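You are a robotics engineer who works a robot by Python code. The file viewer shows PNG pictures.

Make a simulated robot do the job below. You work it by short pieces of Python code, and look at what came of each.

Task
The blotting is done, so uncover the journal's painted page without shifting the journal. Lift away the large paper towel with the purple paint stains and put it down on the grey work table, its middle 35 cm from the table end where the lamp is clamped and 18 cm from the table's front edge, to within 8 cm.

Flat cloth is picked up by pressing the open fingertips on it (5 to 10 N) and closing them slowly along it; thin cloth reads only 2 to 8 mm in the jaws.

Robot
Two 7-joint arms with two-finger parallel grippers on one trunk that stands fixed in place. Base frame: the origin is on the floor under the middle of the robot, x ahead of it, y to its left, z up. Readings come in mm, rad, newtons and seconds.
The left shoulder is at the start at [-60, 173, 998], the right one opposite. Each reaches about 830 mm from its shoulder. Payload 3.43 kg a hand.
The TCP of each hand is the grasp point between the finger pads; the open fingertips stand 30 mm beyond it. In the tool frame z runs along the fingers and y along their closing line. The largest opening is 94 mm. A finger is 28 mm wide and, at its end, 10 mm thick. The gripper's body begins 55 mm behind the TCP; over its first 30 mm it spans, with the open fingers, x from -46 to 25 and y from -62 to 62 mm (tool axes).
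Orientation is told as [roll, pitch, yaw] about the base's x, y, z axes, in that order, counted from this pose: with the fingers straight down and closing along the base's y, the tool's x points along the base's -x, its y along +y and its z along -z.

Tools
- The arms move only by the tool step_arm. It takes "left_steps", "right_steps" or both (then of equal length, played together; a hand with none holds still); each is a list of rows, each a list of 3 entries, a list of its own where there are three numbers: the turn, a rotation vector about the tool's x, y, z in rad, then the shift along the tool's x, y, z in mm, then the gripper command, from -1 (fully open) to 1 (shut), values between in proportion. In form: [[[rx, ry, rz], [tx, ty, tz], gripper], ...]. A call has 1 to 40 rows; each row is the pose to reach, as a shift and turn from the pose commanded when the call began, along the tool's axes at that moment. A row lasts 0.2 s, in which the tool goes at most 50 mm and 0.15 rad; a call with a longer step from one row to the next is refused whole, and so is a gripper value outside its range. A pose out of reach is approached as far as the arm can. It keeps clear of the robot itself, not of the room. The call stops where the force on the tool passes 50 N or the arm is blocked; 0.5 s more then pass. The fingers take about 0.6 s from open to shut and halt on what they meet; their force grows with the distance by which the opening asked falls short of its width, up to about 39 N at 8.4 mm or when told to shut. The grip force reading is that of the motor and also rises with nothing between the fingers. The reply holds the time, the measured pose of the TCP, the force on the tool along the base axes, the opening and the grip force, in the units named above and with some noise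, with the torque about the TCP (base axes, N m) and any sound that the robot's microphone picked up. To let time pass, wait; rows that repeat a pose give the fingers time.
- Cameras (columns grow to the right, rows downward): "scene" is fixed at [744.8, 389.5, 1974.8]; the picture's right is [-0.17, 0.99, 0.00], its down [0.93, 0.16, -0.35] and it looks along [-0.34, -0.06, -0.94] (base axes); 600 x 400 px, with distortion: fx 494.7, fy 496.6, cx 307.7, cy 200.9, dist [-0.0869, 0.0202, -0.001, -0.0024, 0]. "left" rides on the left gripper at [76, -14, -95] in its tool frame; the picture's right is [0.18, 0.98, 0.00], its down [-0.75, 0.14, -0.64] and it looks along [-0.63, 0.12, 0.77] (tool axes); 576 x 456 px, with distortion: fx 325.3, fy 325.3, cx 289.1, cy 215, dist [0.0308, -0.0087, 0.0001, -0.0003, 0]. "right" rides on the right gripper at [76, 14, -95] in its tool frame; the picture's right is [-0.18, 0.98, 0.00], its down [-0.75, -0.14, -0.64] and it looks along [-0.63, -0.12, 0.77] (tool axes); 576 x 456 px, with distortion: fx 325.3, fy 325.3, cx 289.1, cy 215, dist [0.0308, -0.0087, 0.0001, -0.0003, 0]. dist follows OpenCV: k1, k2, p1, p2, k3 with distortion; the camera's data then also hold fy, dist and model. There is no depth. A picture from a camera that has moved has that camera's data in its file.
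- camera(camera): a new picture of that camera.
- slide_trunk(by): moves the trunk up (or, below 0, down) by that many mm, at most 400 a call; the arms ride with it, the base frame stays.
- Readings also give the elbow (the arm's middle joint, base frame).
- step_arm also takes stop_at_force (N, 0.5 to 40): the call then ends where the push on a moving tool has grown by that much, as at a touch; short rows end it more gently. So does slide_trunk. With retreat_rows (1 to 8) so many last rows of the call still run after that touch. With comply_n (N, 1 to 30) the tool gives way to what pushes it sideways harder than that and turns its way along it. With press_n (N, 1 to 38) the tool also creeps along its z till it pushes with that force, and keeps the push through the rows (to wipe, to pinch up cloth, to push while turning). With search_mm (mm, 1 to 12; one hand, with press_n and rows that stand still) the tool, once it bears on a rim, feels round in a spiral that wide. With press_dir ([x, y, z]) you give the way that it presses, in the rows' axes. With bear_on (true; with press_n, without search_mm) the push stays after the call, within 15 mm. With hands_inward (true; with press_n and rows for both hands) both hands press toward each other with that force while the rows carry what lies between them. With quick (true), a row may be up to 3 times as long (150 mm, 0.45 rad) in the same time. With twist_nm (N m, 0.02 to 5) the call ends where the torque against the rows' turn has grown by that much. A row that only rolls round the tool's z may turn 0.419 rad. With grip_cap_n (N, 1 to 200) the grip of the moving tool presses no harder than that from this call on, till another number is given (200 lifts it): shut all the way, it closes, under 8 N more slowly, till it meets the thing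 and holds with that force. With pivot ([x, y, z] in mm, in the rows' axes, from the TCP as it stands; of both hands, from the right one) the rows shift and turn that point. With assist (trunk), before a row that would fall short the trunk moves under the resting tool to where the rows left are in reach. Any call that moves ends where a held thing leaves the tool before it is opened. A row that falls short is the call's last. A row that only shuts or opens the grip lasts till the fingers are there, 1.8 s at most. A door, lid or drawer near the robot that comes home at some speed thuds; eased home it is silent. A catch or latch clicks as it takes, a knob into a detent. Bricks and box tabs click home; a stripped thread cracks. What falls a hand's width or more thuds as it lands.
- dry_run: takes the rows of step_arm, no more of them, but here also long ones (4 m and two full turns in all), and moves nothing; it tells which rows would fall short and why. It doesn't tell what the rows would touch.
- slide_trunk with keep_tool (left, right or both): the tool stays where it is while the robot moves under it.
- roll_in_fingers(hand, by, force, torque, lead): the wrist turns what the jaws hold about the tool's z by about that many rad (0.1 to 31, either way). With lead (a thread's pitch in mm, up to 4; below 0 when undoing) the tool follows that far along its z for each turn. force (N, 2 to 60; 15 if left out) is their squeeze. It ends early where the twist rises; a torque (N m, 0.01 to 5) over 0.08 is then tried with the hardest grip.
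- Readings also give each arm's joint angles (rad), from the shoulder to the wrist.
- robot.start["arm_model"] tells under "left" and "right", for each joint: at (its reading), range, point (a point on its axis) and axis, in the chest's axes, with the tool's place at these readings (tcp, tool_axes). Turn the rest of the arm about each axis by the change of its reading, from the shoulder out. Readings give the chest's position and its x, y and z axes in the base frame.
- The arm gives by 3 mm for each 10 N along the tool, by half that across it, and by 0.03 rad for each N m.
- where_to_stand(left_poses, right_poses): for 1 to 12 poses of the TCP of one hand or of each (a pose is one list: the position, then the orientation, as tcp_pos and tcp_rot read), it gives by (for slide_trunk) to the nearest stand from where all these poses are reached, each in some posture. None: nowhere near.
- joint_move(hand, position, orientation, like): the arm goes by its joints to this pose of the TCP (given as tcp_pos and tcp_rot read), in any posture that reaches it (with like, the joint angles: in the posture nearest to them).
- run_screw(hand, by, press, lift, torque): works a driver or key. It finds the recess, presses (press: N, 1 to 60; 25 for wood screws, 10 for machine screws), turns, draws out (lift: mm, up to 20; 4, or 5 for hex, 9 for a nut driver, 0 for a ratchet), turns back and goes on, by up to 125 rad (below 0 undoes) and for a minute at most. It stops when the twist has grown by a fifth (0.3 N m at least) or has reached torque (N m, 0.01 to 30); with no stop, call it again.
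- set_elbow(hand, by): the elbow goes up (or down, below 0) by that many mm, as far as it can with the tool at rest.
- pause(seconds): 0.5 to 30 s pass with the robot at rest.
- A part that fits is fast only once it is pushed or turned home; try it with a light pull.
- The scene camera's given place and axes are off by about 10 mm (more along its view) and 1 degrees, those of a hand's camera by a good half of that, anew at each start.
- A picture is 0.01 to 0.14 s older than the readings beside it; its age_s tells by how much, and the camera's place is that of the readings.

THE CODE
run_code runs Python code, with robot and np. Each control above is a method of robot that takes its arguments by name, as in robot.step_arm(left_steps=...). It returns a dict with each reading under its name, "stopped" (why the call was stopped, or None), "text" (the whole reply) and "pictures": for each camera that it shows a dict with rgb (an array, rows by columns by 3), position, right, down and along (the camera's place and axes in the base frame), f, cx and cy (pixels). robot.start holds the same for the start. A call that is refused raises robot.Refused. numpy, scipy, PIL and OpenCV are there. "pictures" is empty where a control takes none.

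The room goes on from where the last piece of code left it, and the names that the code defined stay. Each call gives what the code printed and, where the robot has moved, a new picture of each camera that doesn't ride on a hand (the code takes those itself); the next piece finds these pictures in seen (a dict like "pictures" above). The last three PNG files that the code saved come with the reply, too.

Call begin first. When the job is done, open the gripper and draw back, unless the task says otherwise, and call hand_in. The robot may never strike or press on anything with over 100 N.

Request:
begin()

```text
The code runs in /workdir/runs/start0.
t: 0.0
left_tcp_pos: [279.1, 431.6, 989.7]
left_tcp_rot: [0.0, 0.002, 0.001]
left_ft_force: [0.5, 0.7, 0.1]
left_moment: [-0.03, -0.02, 0.0]
left_grip_width: 94.0
left_finger_force: 0.2
left_joint angles: [0.422, 0.03, -0.061, 1.67, -0.255, 1.154, -0.438]
left_elbow: [25.1, 303.4, 1282.8]
right_tcp_pos: [363.5, 9.0, 1039.8]
right_tcp_rot: [-0.001, -0.001, -0.002]
right_ft_force: [-0.2, 0.3, 0.2]
right_moment: [0.02, -0.01, -0.01]
right_grip_width: 93.9
right_finger_force: 0.0
right_joint angles: [-0.71, 0.466, -0.12, 1.384, -0.323, 1.379, 0.649]
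right_elbow: [118.9, -162.9, 1267.0]
trunk travel left (down, up): [-275.0, 60.0]
chest position: [-88.8, 0.5, 1003.0]
chest axes: [[0.9891, 0.0, -0.1472], [0.0, 1.0, 0.0], [0.1472, 0.0, 0.9891]]
at 0 s; pictures: scene
```

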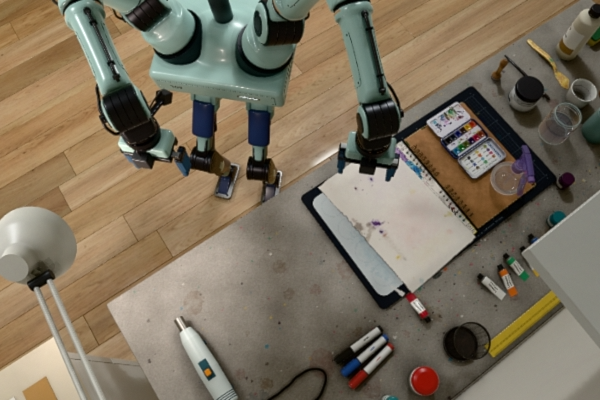

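```python
from PIL import Image
import cv2
def save(p,name,s=2):
    im=Image.fromarray(p['rgb']); im=im.resize((int(im.width*s),int(im.height*s)),Image.LANCZOS); im.save(name)
print(robot.start.keys())
sc=robot.start['pictures']['scene']
print({k:v for k,v in sc.items() if k!='rgb'})
save(sc,'scene.png',3)
L=robot.camera(camera='left'); R=robot.camera(camera='right')
print(L['text'])
for n,r in (('left',L),('right',R)):
    p=r['pictures'][n]; save(p,n+'.png',2); print({k:v for k,v in p.items() if k!='rgb'})
print(robot.start['arm_model'])
```

```text
dict_keys(['stopped', 'text', 't', 'left_tcp_pos', 'left_tcp_rot', 'left_ft_force', 'left_moment', 'left_grip_width', 'left_finger_force', 'left_joint angles', 'left_elbow', 'right_tcp_pos', 'right_tcp_rot', 'right_ft_force', 'right_moment', 'right_grip_width', 'right_finger_force', 'right_joint angles', 'right_elbow', 'trunk travel left (down, up)', 'chest position', 'chest axes', 'pictures', 'arm_model'])
{'position': array([ 744.8,  389.5, 1974.8]), 'right': array([-0.1691,  0.9856,  0.    ]), 'down': array([ 0.925 ,  0.1586, -0.3454]), 'along': array([-0.3404, -0.0584, -0.9385]), 'f': 494.7, 'cx': 307.7, 'cy': 200.9, 'fy': 496.6, 'dist': array([-0.0869,  0.0202, -0.001 , -0.0024,  0.    ]), 'model': 'radial', 'age_s': 0.12}
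taken
{'position': array([ 203.2,  417.3, 1084.2]), 'right': array([-1.832e-01,  9.831e-01, -3.000e-04]), 'down': array([0.7529, 0.1405, 0.6429]), 'along': array([ 0.6321,  0.1176, -0.7659]), 'f': 325.3, 'cx': 289.1, 'cy': 215.0, 'fy': 325.3, 'dist': array([ 0.0308, -0.0087,  0.0001, -0.0003,  0.    ]), 'model': 'radial', 'age_s': 0.04}
{'position': array([ 288.1,   24.6, 1135.3]), 'right': array([0.1843, 0.9828, 0.001 ]), 'down': array([ 0.7532, -0.1418,  0.6423]), 'along': array([ 0.6315, -0.1177, -0.7664]), 'f': 325.3, 'cx': 289.1, 'cy': 215.0, 'fy': 325.3, 'dist': array([ 0.0308, -0.0087,  0.0001, -0.0003,  0.    ]), 'model': 'radial', 'age_s': 0.031}
{'left': {'at': [0.42167, 0.0295, -0.06074, 1.6708, -0.25482, 1.15349, -0.43843], 'range': [[-2.25147, 2.25147], [-1.46608, 2.05949], [-2.56563, 2.56563], [0.03491, 2.56563], [-2.86234, 2.86234], [-2.00713, 2.00713], [-3.00197, 3.00197]], 'point': [[30.0, 119.2, -148.5], [30.0, 173.4, 0.0], [32.6, 207.7, 90.4], [70.1, 302.7, 294.8], [157.8, 353.7, 300.5], [335.6, 432.2, 244.1], [345.9, 432.2, 174.8]], 'axis': [[0.0, 0.3429, 0.9394], [-0.4094, 0.8571, -0.3129], [-0.0269, -0.3541, -0.9348], [-0.4639, 0.8328, -0.3021], [-0.8784, -0.3881, 0.2791], [-0.4199, 0.9054, -0.0625], [-0.1472, 0.0, 0.9891]], 'slides': [False, False, False, False, False, False, False], 'tcp': [365.8, 432.2, 41.3], 'tool_axes': [[-0.9891, 0.0, -0.1472], [0.0, 1.0, 0.0], [0.1472, 0.0, -0.9891]]}, 'right': {'at': [-0.70965, 0.46618, -0.12113, 1.38387, -0.32358, 1.37846, 0.64909], 'range': [[-2.25147, 2.25147], [-1.46608, 2.05949], [-2.56563, 2.56563], [0.03491, 2.56563], [-2.86234, 2.86234], [-2.00713, 2.00713], [-3.00197, 3.00197]], 'point': [[30.0, -119.2, -148.5], [30.0, -173.4, 0.0], [63.0, -176.5, 90.9], [166.6, -161.9, 294.0], [249.9, -110.5, 321.4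], [412.2, 9.5, 306.5], [422.5, 9.6, 237.3]], 'axis': [[0.0, 0.3429, -0.9394], [-0.6515, 0.7126, 0.2601], [0.341, -0.0312, 0.9396], [-0.5648, 0.7921, 0.2313], [0.8018, 0.5931, -0.0735], [-0.5976, 0.7968, -0.0891], [0.1477, 0.0002, -0.989]], 'slides': [False, False, False, False, False, False, False], 'tcp': [442.4, 9.6, 103.8], 'tool_axes': [[-0.989, 0.0003, -0.1477], [0.0003, 1.0, 0.0002], [0.1477, 0.0002, -0.989]]}}
at 0 s; pictures: scene.png, left.png, right.png
```

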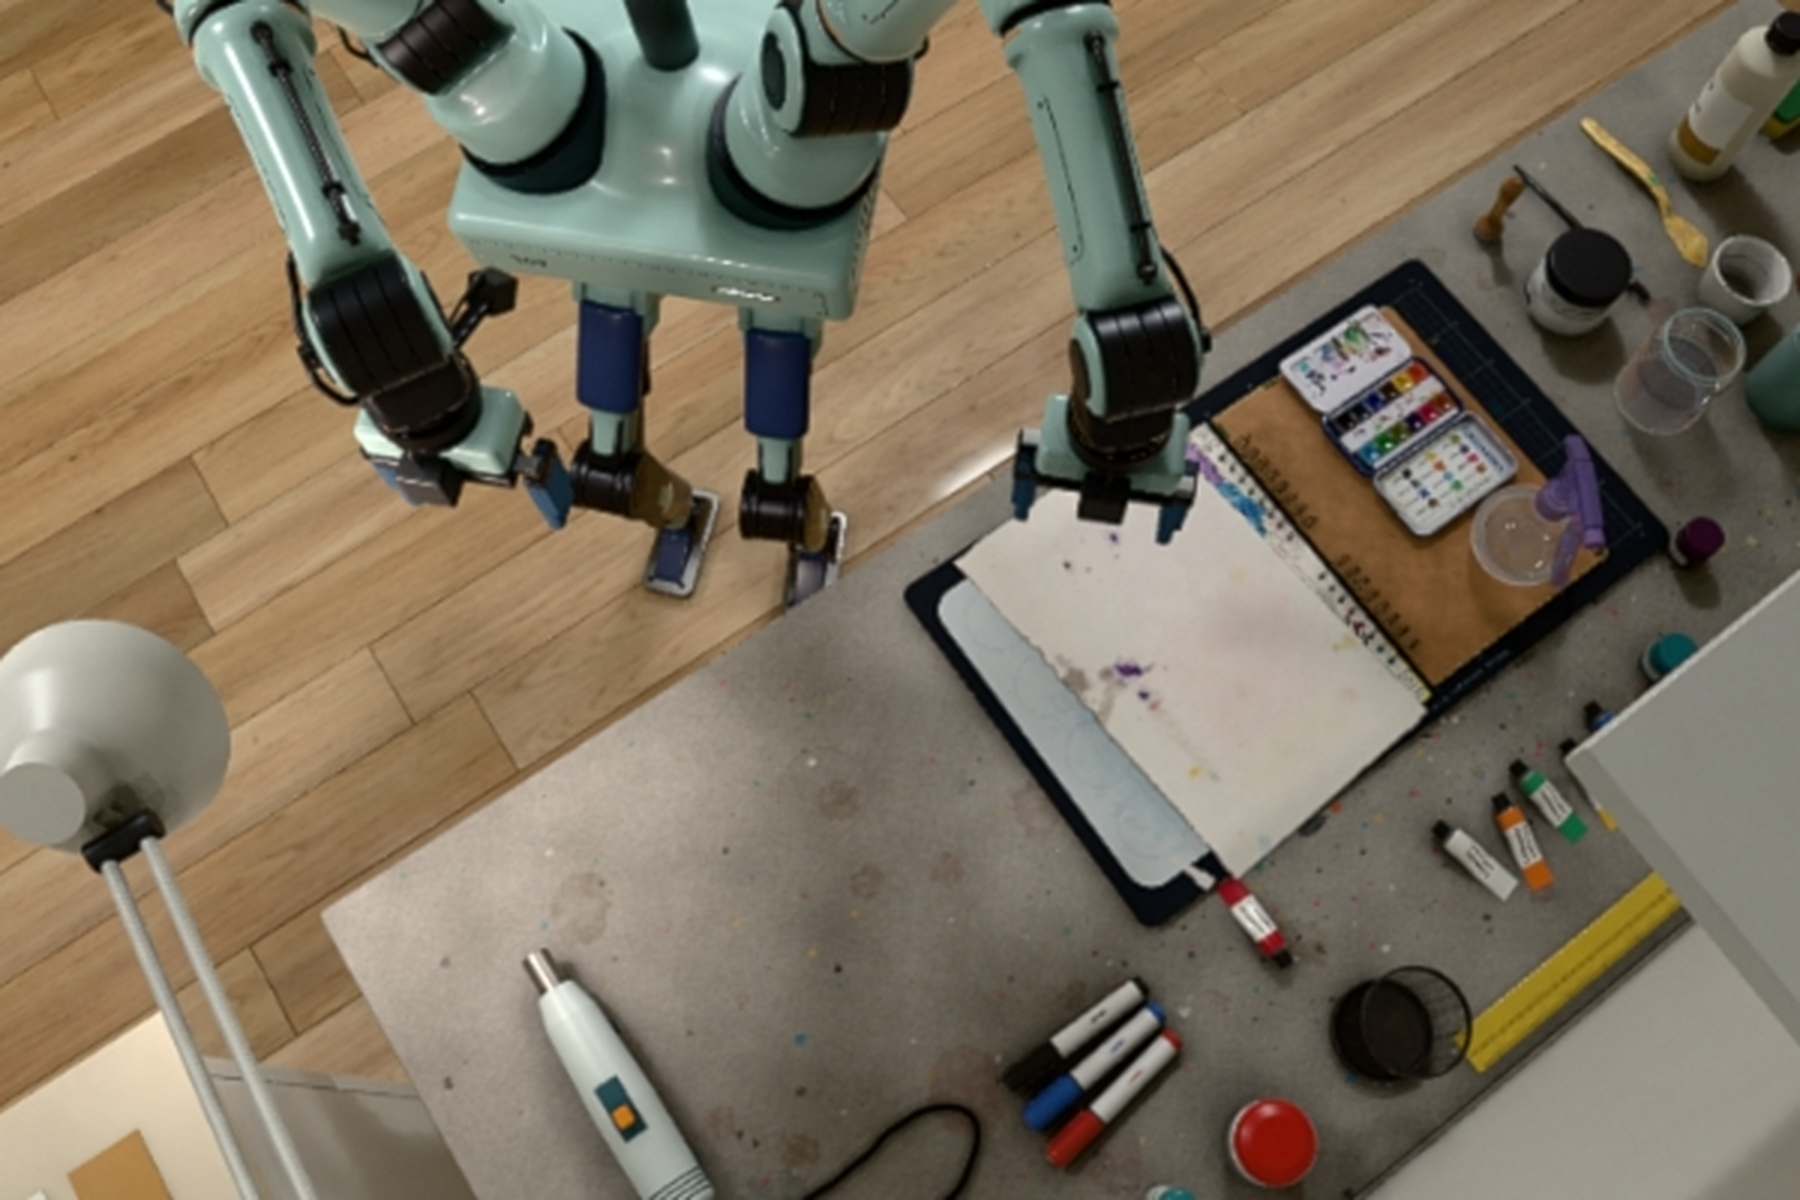

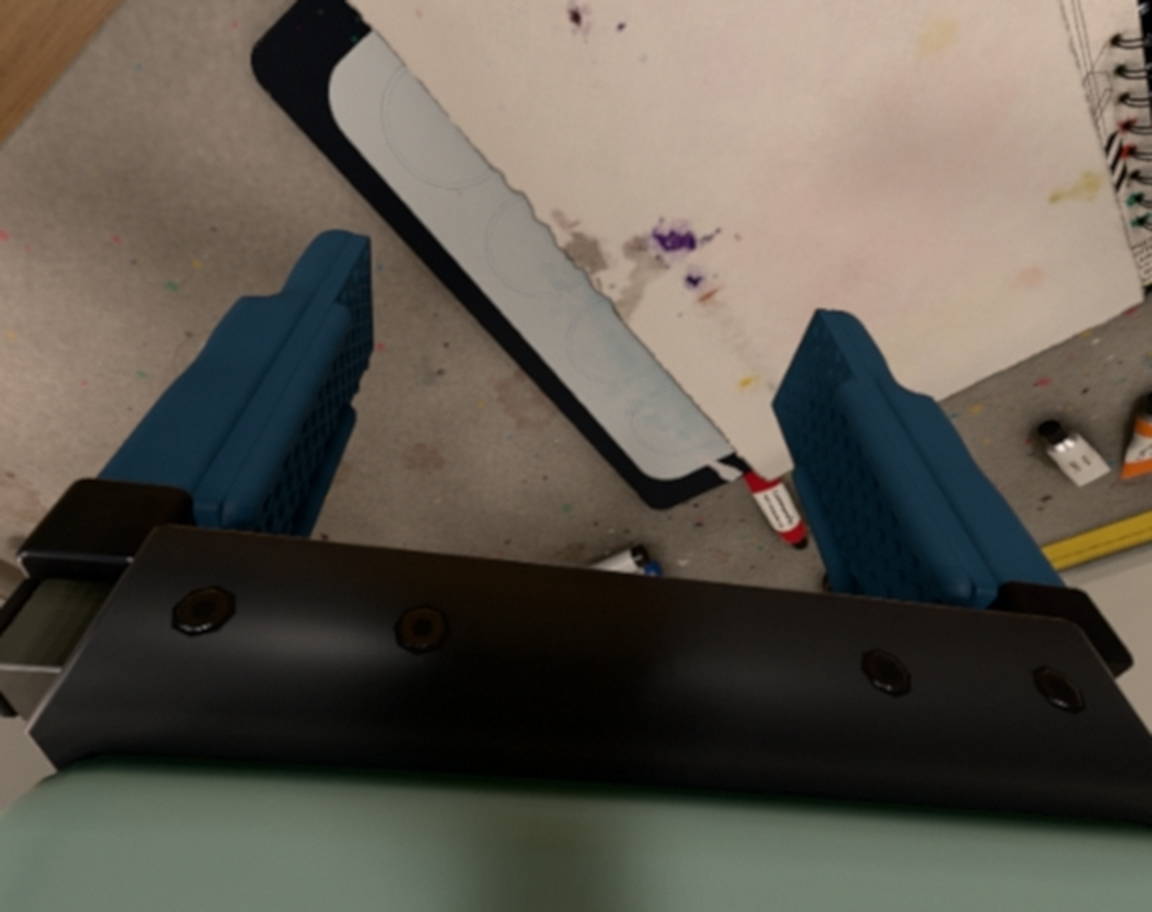

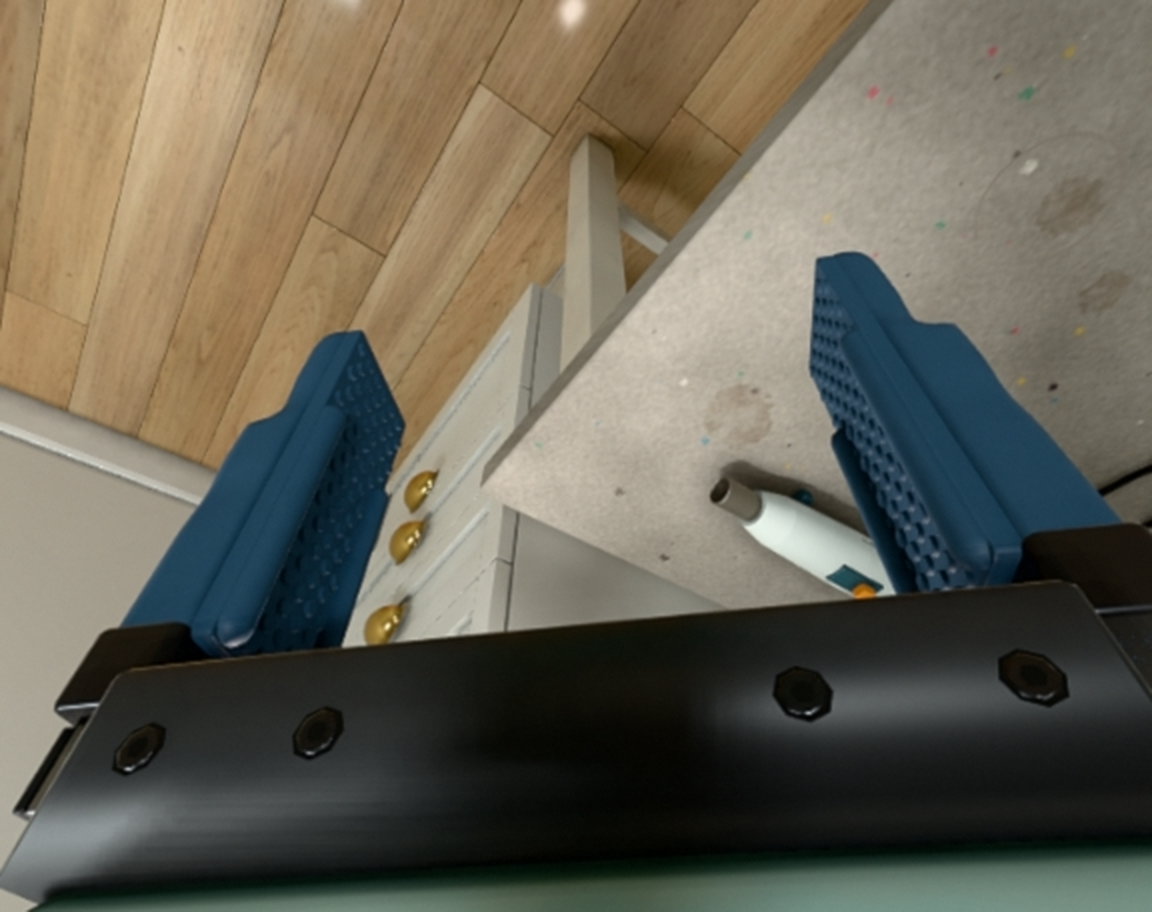

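```python
def ray(p,u,v):
    K=np.array([[p['f'],0,p['cx']],[0,p.get('fy',p['f']),p['cy']],[0,0,1.]])
    xy=cv2.undistortPointsIter(np.array([[[u,v]]],float),K,np.array(p['dist'],float),None,None,(cv2.TERM_CRITERIA_COUNT|cv2.TERM_CRITERIA_EPS,50,1e-9))[0,0]
    d=xy[0]*np.array(p['right'])+xy[1]*np.array(p['down'])+np.array(p['along'])
    return np.array(p['position'],float),d/np.linalg.norm(d)
def onz(p,u,v,z):
    o,d=ray(p,u,v); return o+d*(z-o[2])/d[2]
def tri(*obs):
    A=np.zeros((3,3));b=np.zeros(3);rs=[]
    for p,u,v in obs:
        o,d=ray(p,u,v);M=np.eye(3)-np.outer(d,d);A+=M;b+=M@o;rs.append((o,M))
    x=np.linalg.solve(A,b)
    return x.round(1),[round(float(np.linalg.norm(M@(x-o))),1) for o,M in rs]
def proj(p,X):
    X=np.atleast_2d(X).astype(float)-p['position']
    c=np.stack([X@p['right'],X@p['down'],X@p['along']],1)
    K=np.array([[p['f'],0,p['cx']],[0,p.get('fy',p['f']),p['cy']],[0,0,1.]])
    return cv2.projectPoints(c,np.zeros(3),np.zeros(3),K,np.array(p['dist'],float))[0][:,0]
def px(u,v,s): return ((u+.5)/s-.5,(v+.5)/s-.5)
sc0=sc; l0=L['pictures']['left']; r0=R['pictures']['right']
print('stain',tri((sc0,*px(1128,668,3)),(l0,*px(675,240,2))))
print('stain2',tri((sc0,*px(1144,695,3)),(l0,*px(694,281,2))))
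print('stain3',tri((sc0,*px(1114,538,3)),(l0,*px(576,17,2))))
print('mat front',tri((sc0,*px(906,595,3)),(l0,*px(251,62,2))))
print('mat back',tri((sc0,*px(1150,925,3)),(l0,*px(660,508,2))))
print('towel far right',tri((sc0,*px(1425,714,3)),(l0,*px(1143,300,2))))
print('table corner',tri((sc0,*px(322,914,3)),(r0,*px(482,485,2))))
print('gun tip',tri((sc0,*px(535,957,3)),(r0,*px(718,492,2))))
print('white spot',tri((sc0,*px(811,763,3)),(r0,*px(1030,166,2))))
print('blue spot',tri((sc0,*px(545,925,3)),(r0,*px(705,441,2))))
print('green spot',tri((sc0,*px(811,714,3)),(r0,*px(1027,94,2)),(l0,*px(173,287,2))))
print('green spot',tri((r0,*px(1027,94,2)),(l0,*px(173,287,2))))
print('yellow spot',tri((r0,*px(1070,51,2)),(l0,*px(196,264,2))))
print('pink spot',tri((r0,*px(993,51,2)),(l0,*px(117,240,2))))
```

```text
stain (array([333.4, 494.6, 761.3]), [2.2, 2.2])
stain2 (array([354.6, 511.4, 759.8]), [2.0, 2.0])
stain3 (array([240.6, 444.3, 822.6]), [21.4, 21.4])
mat front (array([294. , 291.5, 754.9]), [5.8, 5.8])
mat back (array([544.6, 543.3, 747.3]), [0.4, 0.4])
towel far right (array([326.1, 759.6, 752.4]), [2.4, 2.4])
table corner (array([ 654. , -129.8,  745.9]), [3.6, 3.6])
gun tip (array([658.2,  62.9, 784. ]), [1.2, 1.2])
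white spot (array([457.8, 246.5, 759.6]), [3.3, 3.3])
blue spot (array([629.4,  58. , 756.9]), [2.1, 2.1])
green spot (array([415.2, 234.7, 760. ]), [3.4, 2.7, 5.1])
green spot (array([411.9, 234. , 764.1]), [3.0, 3.0])
yellow spot (array([395.1, 249. , 765.1]), [3.1, 3.1])
pink spot (array([388.3, 212.6, 765. ]), [2.6, 2.6])
at 0 s; pictures: none, as the robot has not moved
```

```python
ZT=752
for n,(u,v) in dict(corner=(322,914),f1=(600,742),f2=(790,610),f3=(1000,478),f4=(1400,222),f5=(1740,5),e1=(400,1058),e2=(480,1195)).items():
    print(n,onz(sc0,*px(u,v,3),ZT).round())
for n,(u,v) in dict(corner=(482,485),f1=(700,226),f2=(893,0),e1=(600,551),e2=(725,607)).items():
    print('r',n,onz(r0,*px(u,v,2),ZT).round())
for n,(u,v) in dict(a=(955,563),b=(1236,877),c=(1425,714),d=(1190,470)).items():
    print('towel',n,onz(sc0,*px(u,v,3),760).round())
def topview(p,z,org,ex,ey,W,H,s=1):
    uu,vv=np.meshgrid(np.arange(int(W*s))/s,np.arange(int(H*s))/s)
    X=np.stack([org[0]+uu*ex[0]+vv*ey[0],org[1]+uu*ex[1]+vv*ey[1],np.full(uu.shape,z)],-1).reshape(-1,3)
    Xc=X-p['position']; a=Xc@p['along']; x=(Xc@p['right'])/a; y=(Xc@p['down'])/a
    k1,k2,p1,p2,k3=p['dist']; r2=x*x+y*y; g=1+k1*r2+k2*r2*r2+k3*r2**3
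    xd=x*g+2*p1*x*y+p2*(r2+2*x*x); yd=y*g+p1*(r2+2*y*y)+2*p2*x*y
    mu=(p['f']*xd+p['cx']); mv=(p.get('fy',p['f'])*yd+p['cy'])
    bad=(a<=0)|(r2>2.0); mu[bad]=-1; mv[bad]=-1
    return cv2.remap(p['rgb'],mu.reshape(uu.shape).astype(np.float32),mv.reshape(uu.shape).astype(np.float32),cv2.INTER_CUBIC)
C=onz(sc0,*px(322,914,3),ZT)[:2]; F=onz(sc0,*px(1400,222,3),ZT)[:2]
eu=(F-C)/np.linalg.norm(F-C); ev=np.array([eu[1],-eu[0]])
print(C,eu,ev,np.degrees(np.arctan2(eu[1],eu[0])))
def T2B(u,v): return C+u*eu+v*ev
def B2T(X): X=np.array(X)[:2]-C; return np.array([X@eu,X@ev])
print('goal',T2B(350,180))
def tv(p,name,z=ZT,u0=-150,v0=-150,W=1450,H=850,s=1.2):
    im=topview(p,z,T2B(u0,v0),eu,ev,W,H,s).copy()
    for u in range(-100,1400,100):
        for v in range(-100,800,100):
            c=(int((u-u0)*s),int((v-v0)*s)); cv2.drawMarker(im,c,(0,255,0),cv2.MARKER_CROSS,8,1)
            if v==0 or u==0: cv2.putText(im,f'{u},{v}',(c[0]+3,c[1]-3),0,0.4,(0,255,0),1)
    cv2.circle(im,(int((350-u0)*s),int((180-v0)*s)),int(80*s),(255,0,0),1)
    Image.fromarray(im).save(name)
tv(sc0,'top.png')
```

```text
corner [ 654. -131.  752.]
f1 [471.  63. 752.]
f2 [327. 199. 752.]
f3 [170. 361. 752.]
f4 [-172.  709.  752.]
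f5 [-525. 1069.  752.]
e1 [754. -35. 752.]
e2 [842.  56. 752.]
r corner [ 647. -124.  752.]
r f1 [458.  68. 752.]
r f2 [362. 168. 752.]
r e1 [748. -42. 752.]
r e2 [855.  66. 752.]
towel a [262. 334. 760.]
towel b [496. 608. 760.]
towel c [331. 755. 760.]
towel d [137. 530. 760.]
[ 654.47696465 -131.06961995] [-0.70117269  0.71299149] [0.71299149 0.70117269] 134.5211649670492
goal [537.40499058 244.68848428]
at 0 s; pictures: top.png
```

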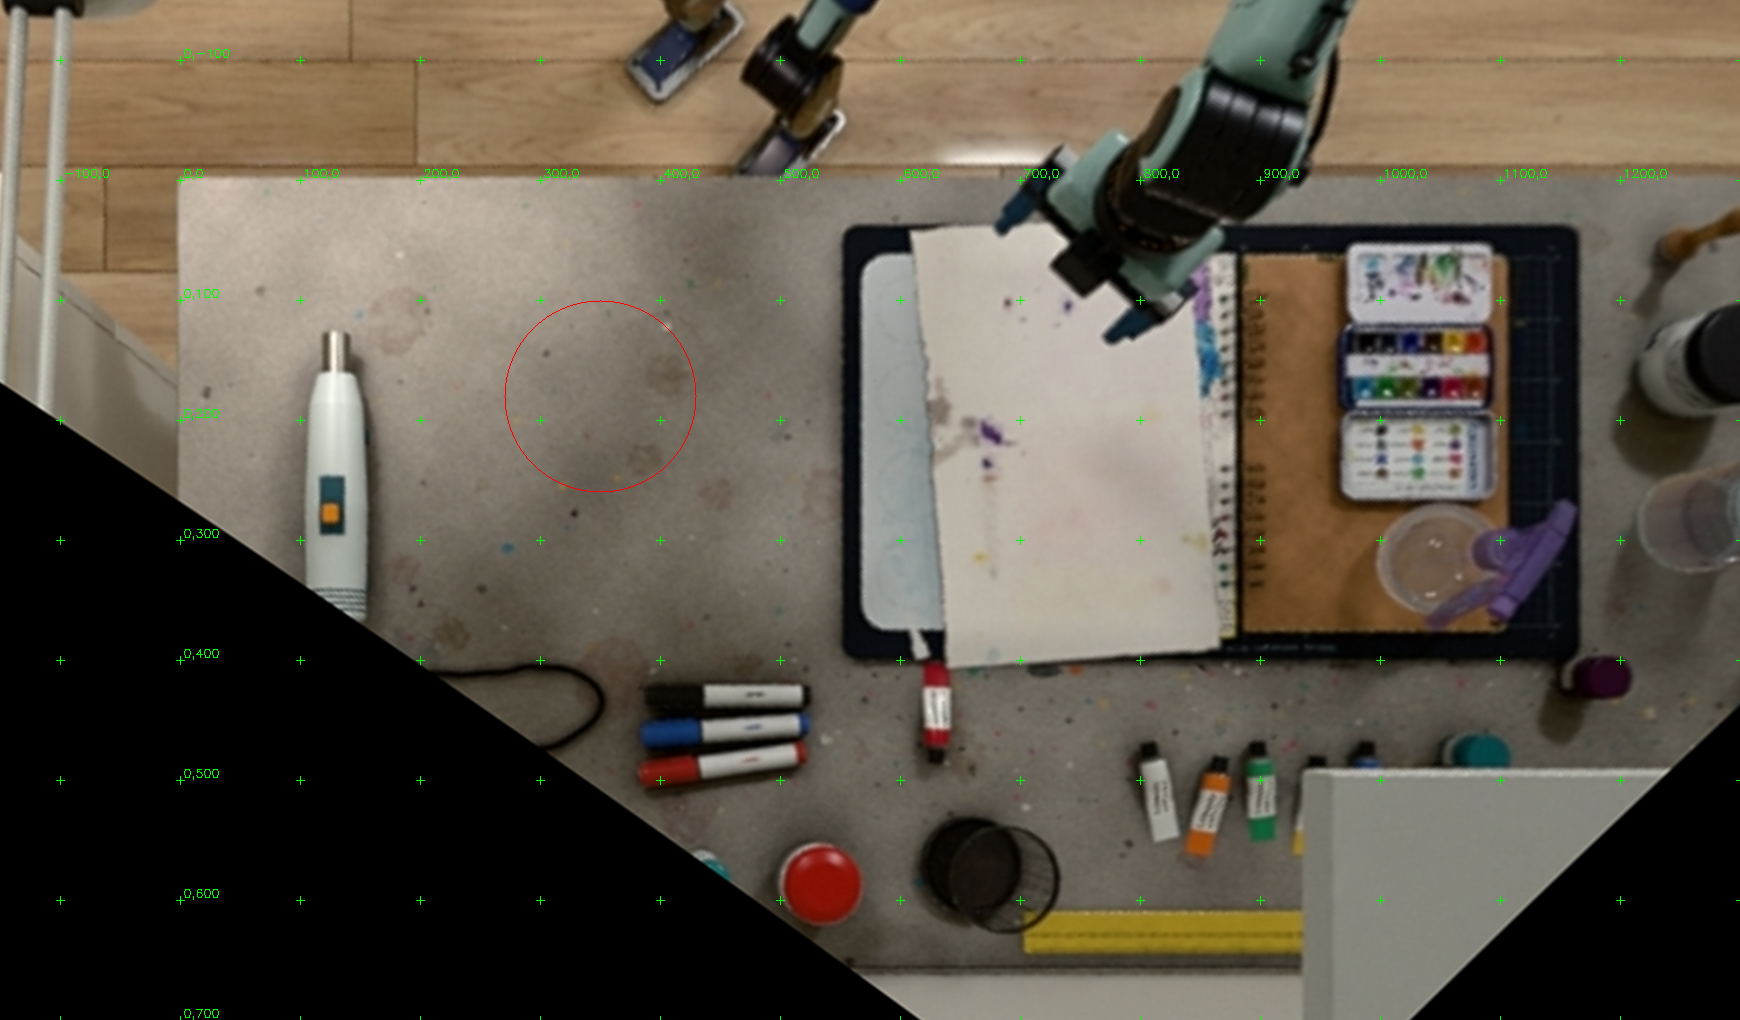

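```python
from scipy.spatial.transform import Rotation as Rot
R0=np.diag([-1.,1,-1])
state=dict(robot.start)
grip={'left':-1.,'right':-1.}
def upd(r):
    for k,v in r.items():
        if k not in('pictures',): state[k]=v
    return r
def Rm(rpy): return Rot.from_euler('xyz',rpy).as_matrix()@R0
def rpy(Rt): return Rot.from_matrix(Rt@R0.T).as_euler('xyz')
def pose(h): return np.array(state[h+'_tcp_pos'],float),Rm(state[h+'_tcp_rot'])
def ori(yaw,tilt=0,tdir=None):
    # yaw deg; fingers tilted by tilt deg toward base azimuth tdir (deg)
    Rt=Rot.from_euler('z',yaw,degrees=True).as_matrix()@R0
    if tilt:
        a=np.radians(yaw if tdir is None else tdir); ax=np.array([np.sin(a),-np.cos(a),0])
        Rt=Rot.from_rotvec(ax*np.radians(tilt)).as_matrix()@Rt
    return Rt
def rows_for(h,wps,step=30,astep=0.1,g=None,start=None):
    p0,Ra=start or pose(h); rows=[]; pp,Rp=p0,Ra
    g=grip[h] if g is None else g
    for p,Rt in wps:
        p=np.array(p,float); Rt=Rp if Rt is None else Rt
        rv=Rot.from_matrix(Rp.T@Rt).as_rotvec()
        n=max(1,int(np.ceil(max(np.linalg.norm(p-pp)/step,np.linalg.norm(rv)/astep))))
        for i in range(1,n+1):
            pi=pp+(p-pp)*i/n; Ri=Rp@Rot.from_rotvec(rv*i/n).as_matrix()
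            rows.append([Rot.from_matrix(Ra.T@Ri).as_rotvec().tolist(),(Ra.T@(pi-p0)).tolist(),float(g)])
        pp,Rp=p,Rt
    return rows
def brief(r,h):
    p=np.array(r[h+'_tcp_pos'])
    print(h,'t',r['t'],'pos',p,'uv',B2T(p).round(),'rot',np.degrees(r[h+'_tcp_rot']).round(1),'F',r[h+'_ft_force'],'w',r[h+'_grip_width'],'gf',r[h+'_finger_force'],'elbow',r[h+'_elbow'],'stopped',r['stopped'])
def go(h,wps,step=30,astep=0.1,g=None,**kw):
    rows=rows_for(h,wps,step,astep,g)
    if g is not None: grip[h]=g
    r=upd(robot.step_arm(**{h+'_steps':rows},**kw)); brief(r,h); return r
def dry(h,wps,step=50,astep=0.15):
    r=robot.dry_run(**{h+'_steps':rows_for(h,wps,step,astep)}); print(r['text']); return r
def P(u,v,z): return np.r_[T2B(u,v),z]
def cam(n,name=None,s=2):
    p=robot.camera(camera=n)['pictures'][n]
    if name: save(p,name,s)
    return p
YV=np.degrees(np.arctan2(ev[1],ev[0])); print(YV)
dry('left',[(P(735,60,1100),ori(YV))])
dry('left',[(P(735,120,1080),ori(YV,-12))])
for u,v,z in [(700,220,790),(700,220,1000),(450,200,1000),(310,200,790),(270,200,790),(350,200,790)]:
    for t in (0,15,30):
        d=T2B(u,v)-np.array([-60,173]); az=np.degrees(np.arctan2(d[1],d[0]))
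        r=robot.where_to_stand(left_poses=[list(P(u,v,z))+list(rpy(ori(YV,t,az)))])
        print(u,v,z,t,r['text'])
```

```text
44.52116496704919
every row is in reach
every row is in reach
700 220 790 0 by: 0.0
700 220 790 15 by: 0.0
700 220 790 30 by: 0.0
700 220 1000 0 by: 0.0
700 220 1000 15 by: 0.0
700 220 1000 30 by: 0.0
450 200 1000 0 by: None
450 200 1000 15 by: 0.0
450 200 1000 30 by: 0.0
310 200 790 0 by: None
310 200 790 15 by: 0.0
310 200 790 30 by: 0.0
270 200 790 0 by: None
270 200 790 15 by: None
270 200 790 30 by: 0.0
350 200 790 0 by: None
350 200 790 15 by: 0.0
350 200 790 30 by: 0.0
at 0 s; pictures: scene
```

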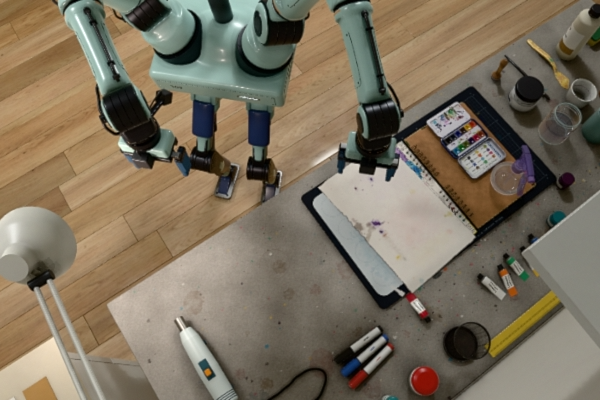

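```python
r=go('left',[(P(735,70,1080),ori(YV,-10))])
l1=cam('left','left.png')
tv(l1,'top.png',z=758,u0=450,v0=-50,W=750,H=550,s=2)
```

```text
left t 2.2 pos [ 187.5  443.2 1078.8] uv [737.  70.] rot [-0.1 10.  44.2] F [-0.2, 0.2, 0.8] w 94.0 gf 0.1 elbow [-19.2, 289.1, 1299.9] stopped None
at 2 s; pictures: scene, left.png, top.png
```

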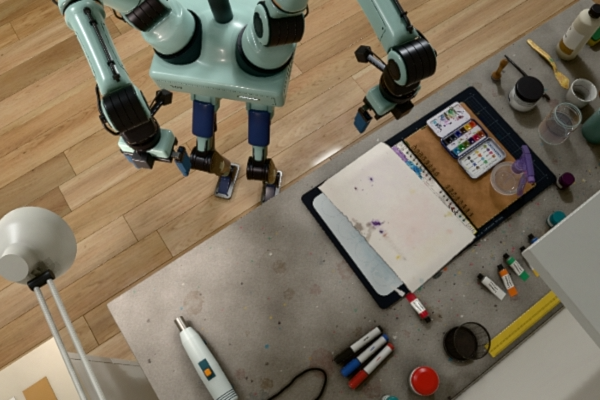

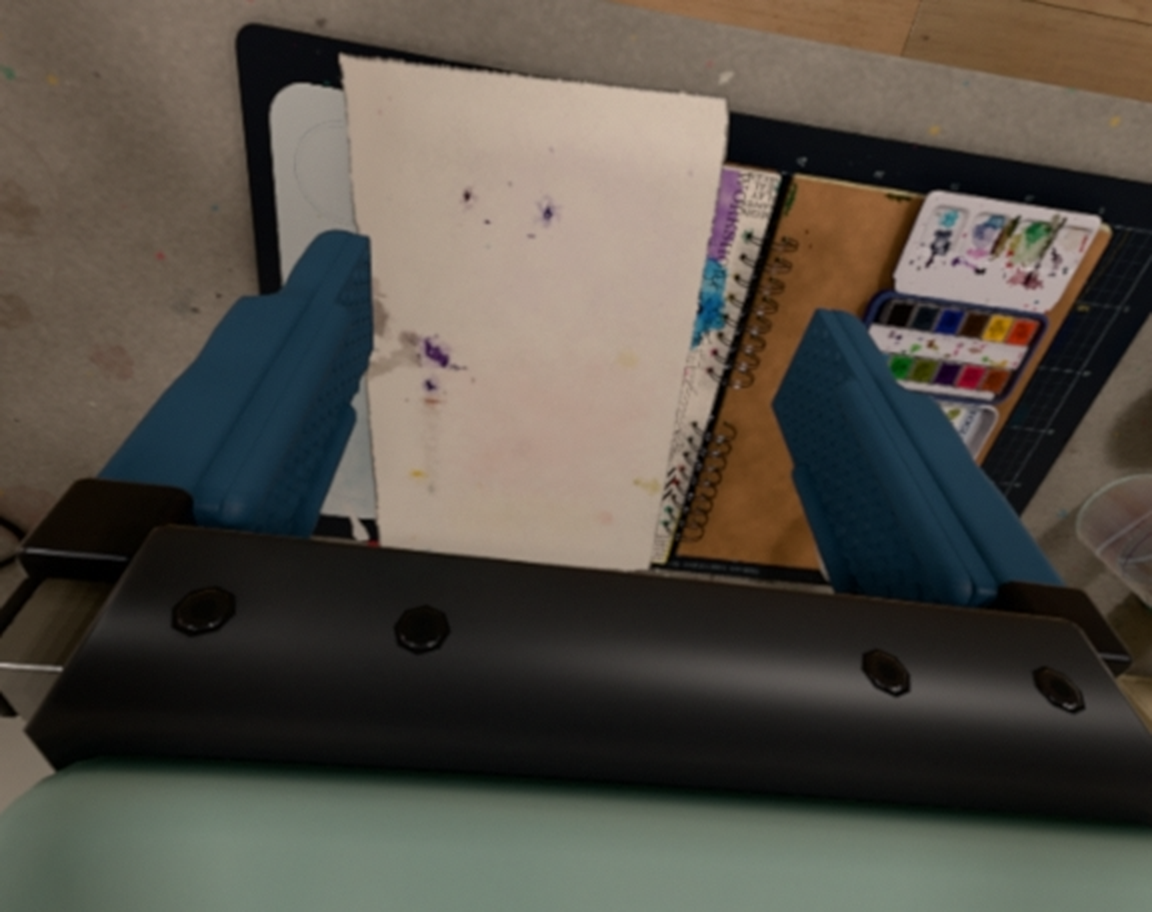

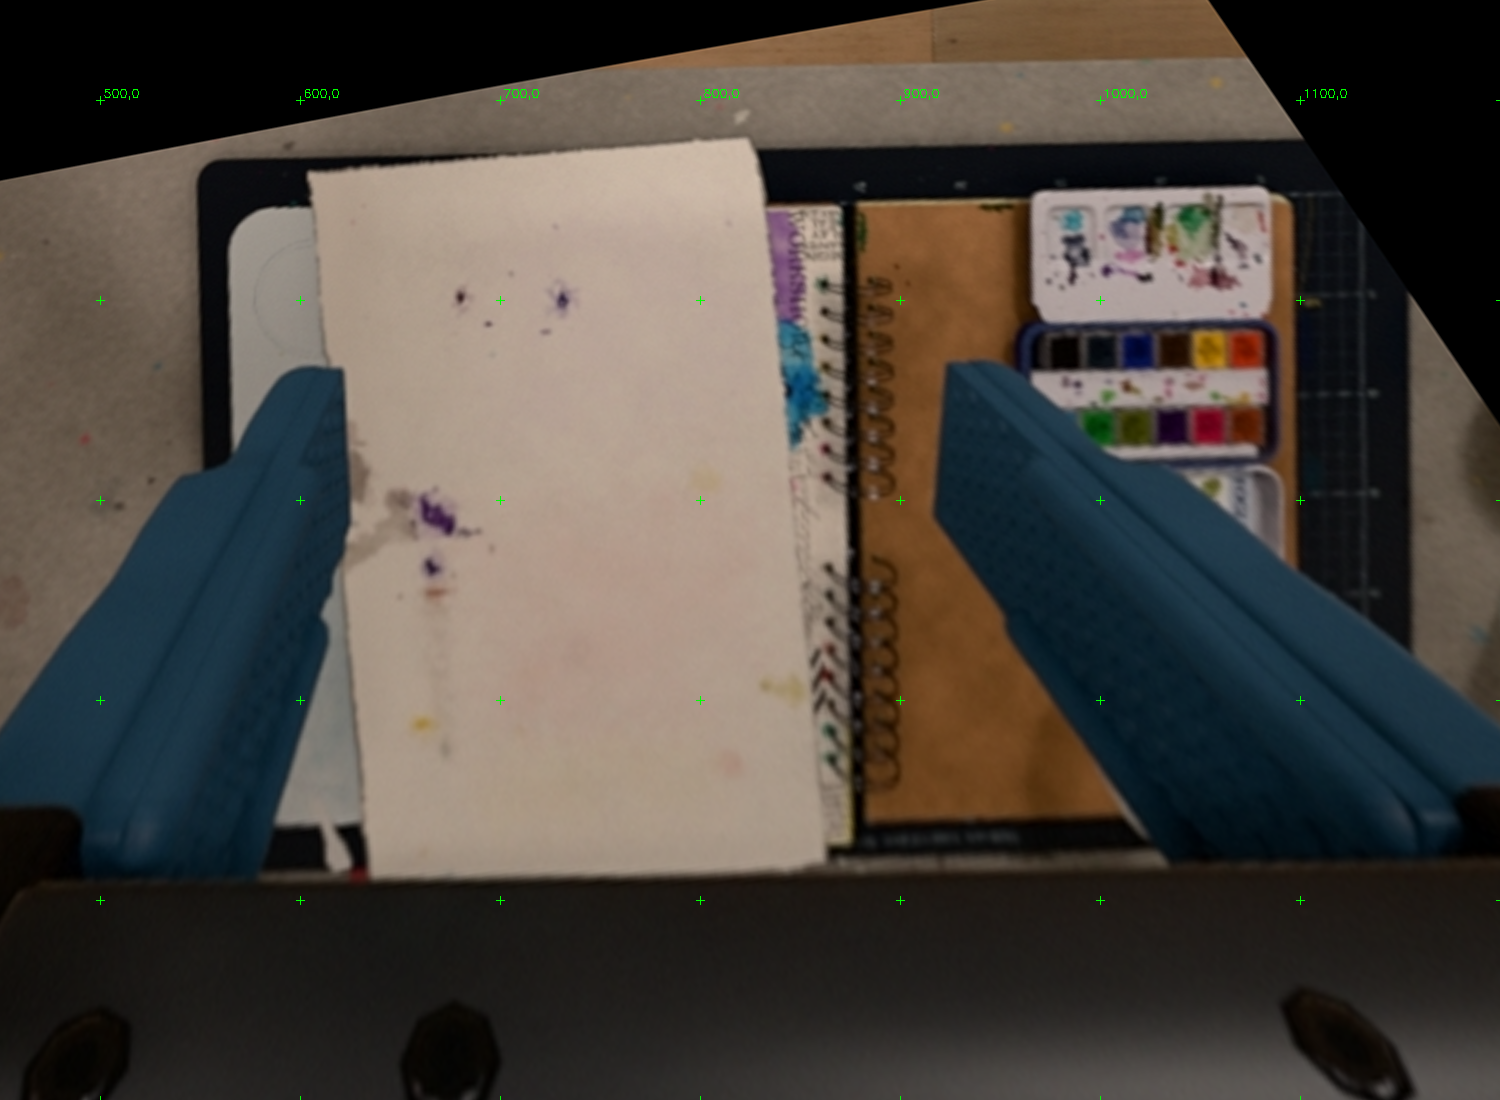

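```python
sc1=seen['scene']
r=go('left',[(P(690,200,960),ori(YV,0))])
l2=cam('left','left.png')
r=go('left',[(P(660,270,900),ori(YV,10))])
l3=cam('left','left2.png')
tv(sc1,'top.png',z=758,u0=450,v0=-50,W=750,H=550,s=2)
```

```text
left t 4.4 pos [313.7 502.2 959.3] uv [690. 201.] rot [-0.1  0.1 44.7] F [-0.2, 0.6, -0.1] w 94.0 gf 0.0 elbow [80.5, 332.9, 1242.8] stopped None
left t 5.8 pos [385.5 526.9 901.6] uv [658. 270.] rot [  0.1 -10.1  44.7] F [0.7, -0.3, 0.0] w 94.0 gf 0.1 elbow [123.6, 343.1, 1202.7] stopped None
at 6 s; pictures: scene, left.png, left2.png, top.png
```

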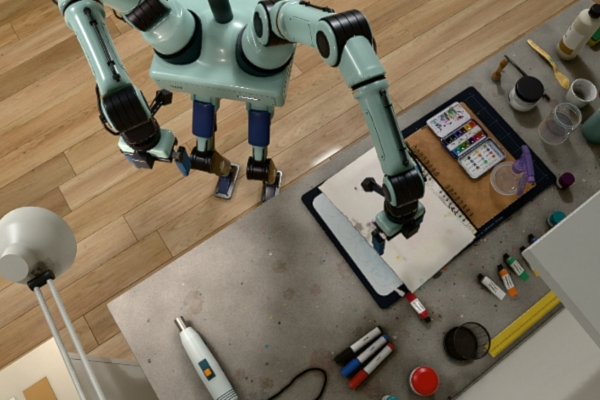

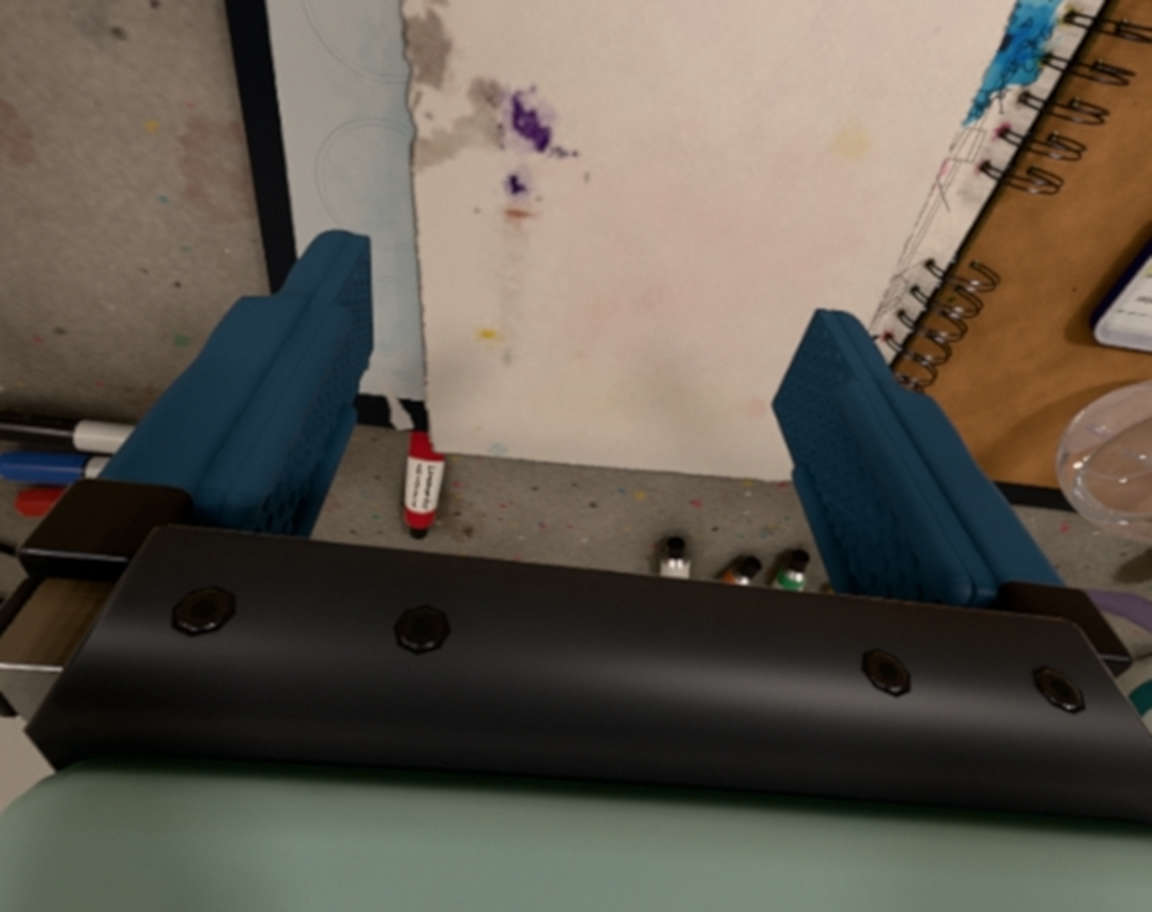

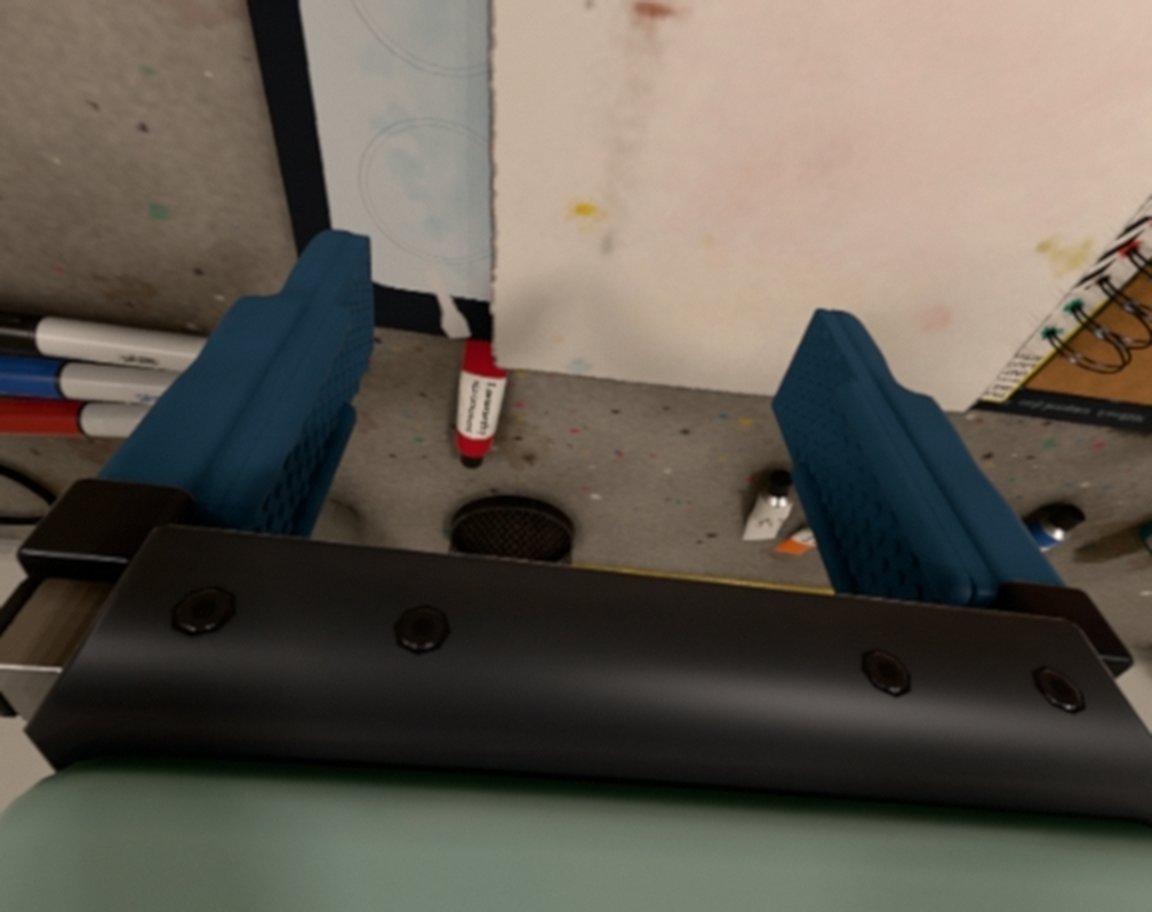

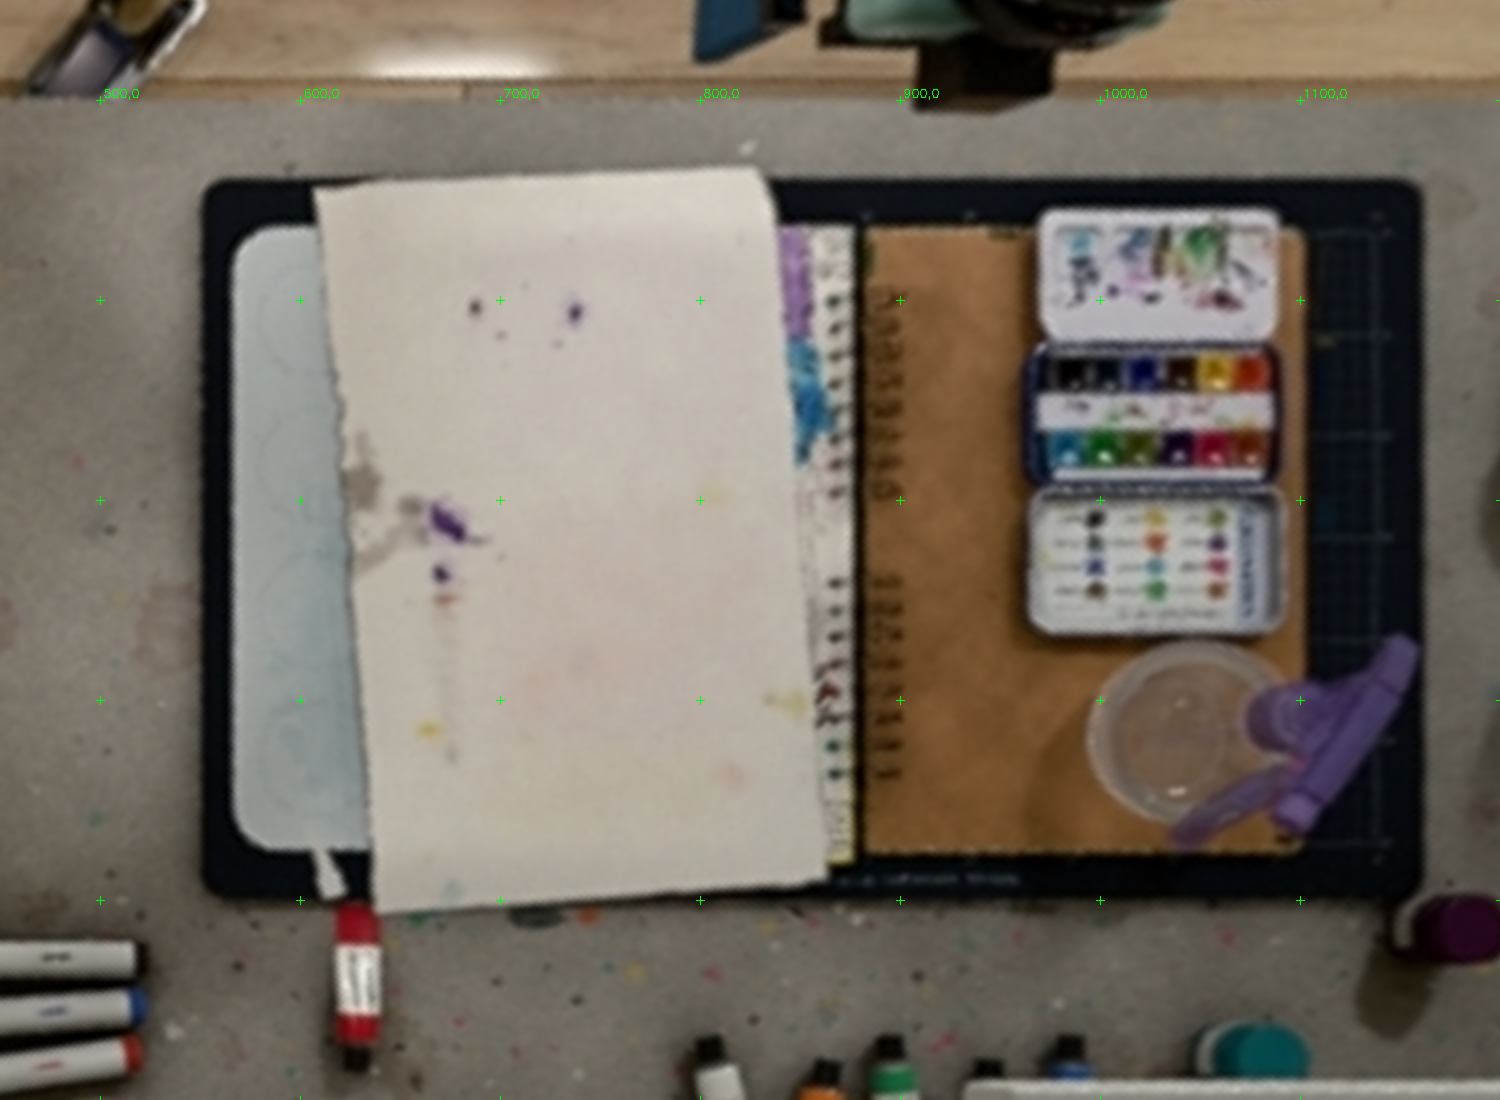

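```python
def t2(name,*obs):
    x,e=tri(*[(p,*px(u,v,2)) for p,u,v in obs]); print(name,x,B2T(x).round(),e)
t2('stain small',(l0,694,281),(l1,431,385),(l2,516,185))
t2('orange',(l0,708,295),(l1,432,401),(l2,517,214),(l3,654,10))
t2('yellow',(l0,746,382),(l1,419,474),(l2,487,335),(l3,585,210))
t2('pink',(l0,1030,275),(l1,605,518),(l2,755,407),(l3,935,318))
t2('yellow2',(l0,938,36),(l1,627,358),(l2,851,143))
t2('dark',(l0,576,17),(l1,467,196))
t2('corner far left',(l0,766,481),(l2,434,452),(l3,496,364))
t2('table green',(l0,567,509),(l2,181,340),(l3,159,211))
t2('table dark',(l0,441,372),(l1,193,310),(l2,118,32))
t2('table pink',(l0,380,346),(l1,160,256))
t2('ring hole',(l0,1127,126),(l3,1130,247),(l2,888,337))
t2('blue sheet tip',(l0,738,478),(l2,408,428),(l3,462,337))
```

```text
stain small [350.7 506.1 766.6] [667. 230.] [1.6, 1.3, 0.8]
orange [355.5 514.5 772.2] [670. 239.] [1.1, 1.0, 1.3, 0.5]
yellow [407.7 556.1 768.7] [663. 306.] [0.6, 1.4, 1.7, 0.6]
pink [316.1 676.2 769.1] [813. 325.] [0.9, 0.9, 0.8, 0.2]
yellow2 [225.4 570.2 770.5] [801. 186.] [2.0, 1.9, 0.3]
dark [248.7 424.  752.2] [680. 100.] [0.6, 0.6]
corner far left [491.  603.  761.2] [638. 398.] [0.4, 1.2, 1.0]
table green [546.7 471.5 759.6] [505. 346.] [1.2, 1.1, 0.5]
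table dark [447.  374.3 752.3] [506. 206.] [1.7, 0.5, 1.3]
table pink [438.5 337.6 745.5] [486. 175.] [0.2, 0.2]
ring hole [244.7 685.4 757.9] [869. 280.] [1.6, 5.4, 4.4]
blue sheet tip [495.4 584.1 756.6] [621. 388.] [0.8, 0.5, 0.4]
at 6 s; pictures: none, as the robot has not moved
```

```python
YG=YV+4.8
r=go('left',[(P(786,205,880),ori(YG)),(P(786,205,825),ori(YG))],step=25,g=-0.7)
l4=cam('left','left.png')
```

```text
left t 8.0 pos [249.9 575.9 824.4] uv [788. 207.] rot [-0.2  0.  49.2] F [-0.3, -0.5, -0.6] w 79.6 gf 0.1 elbow [92.9, 379.4, 1193.8] stopped None
at 8 s; pictures: scene, left.png
```

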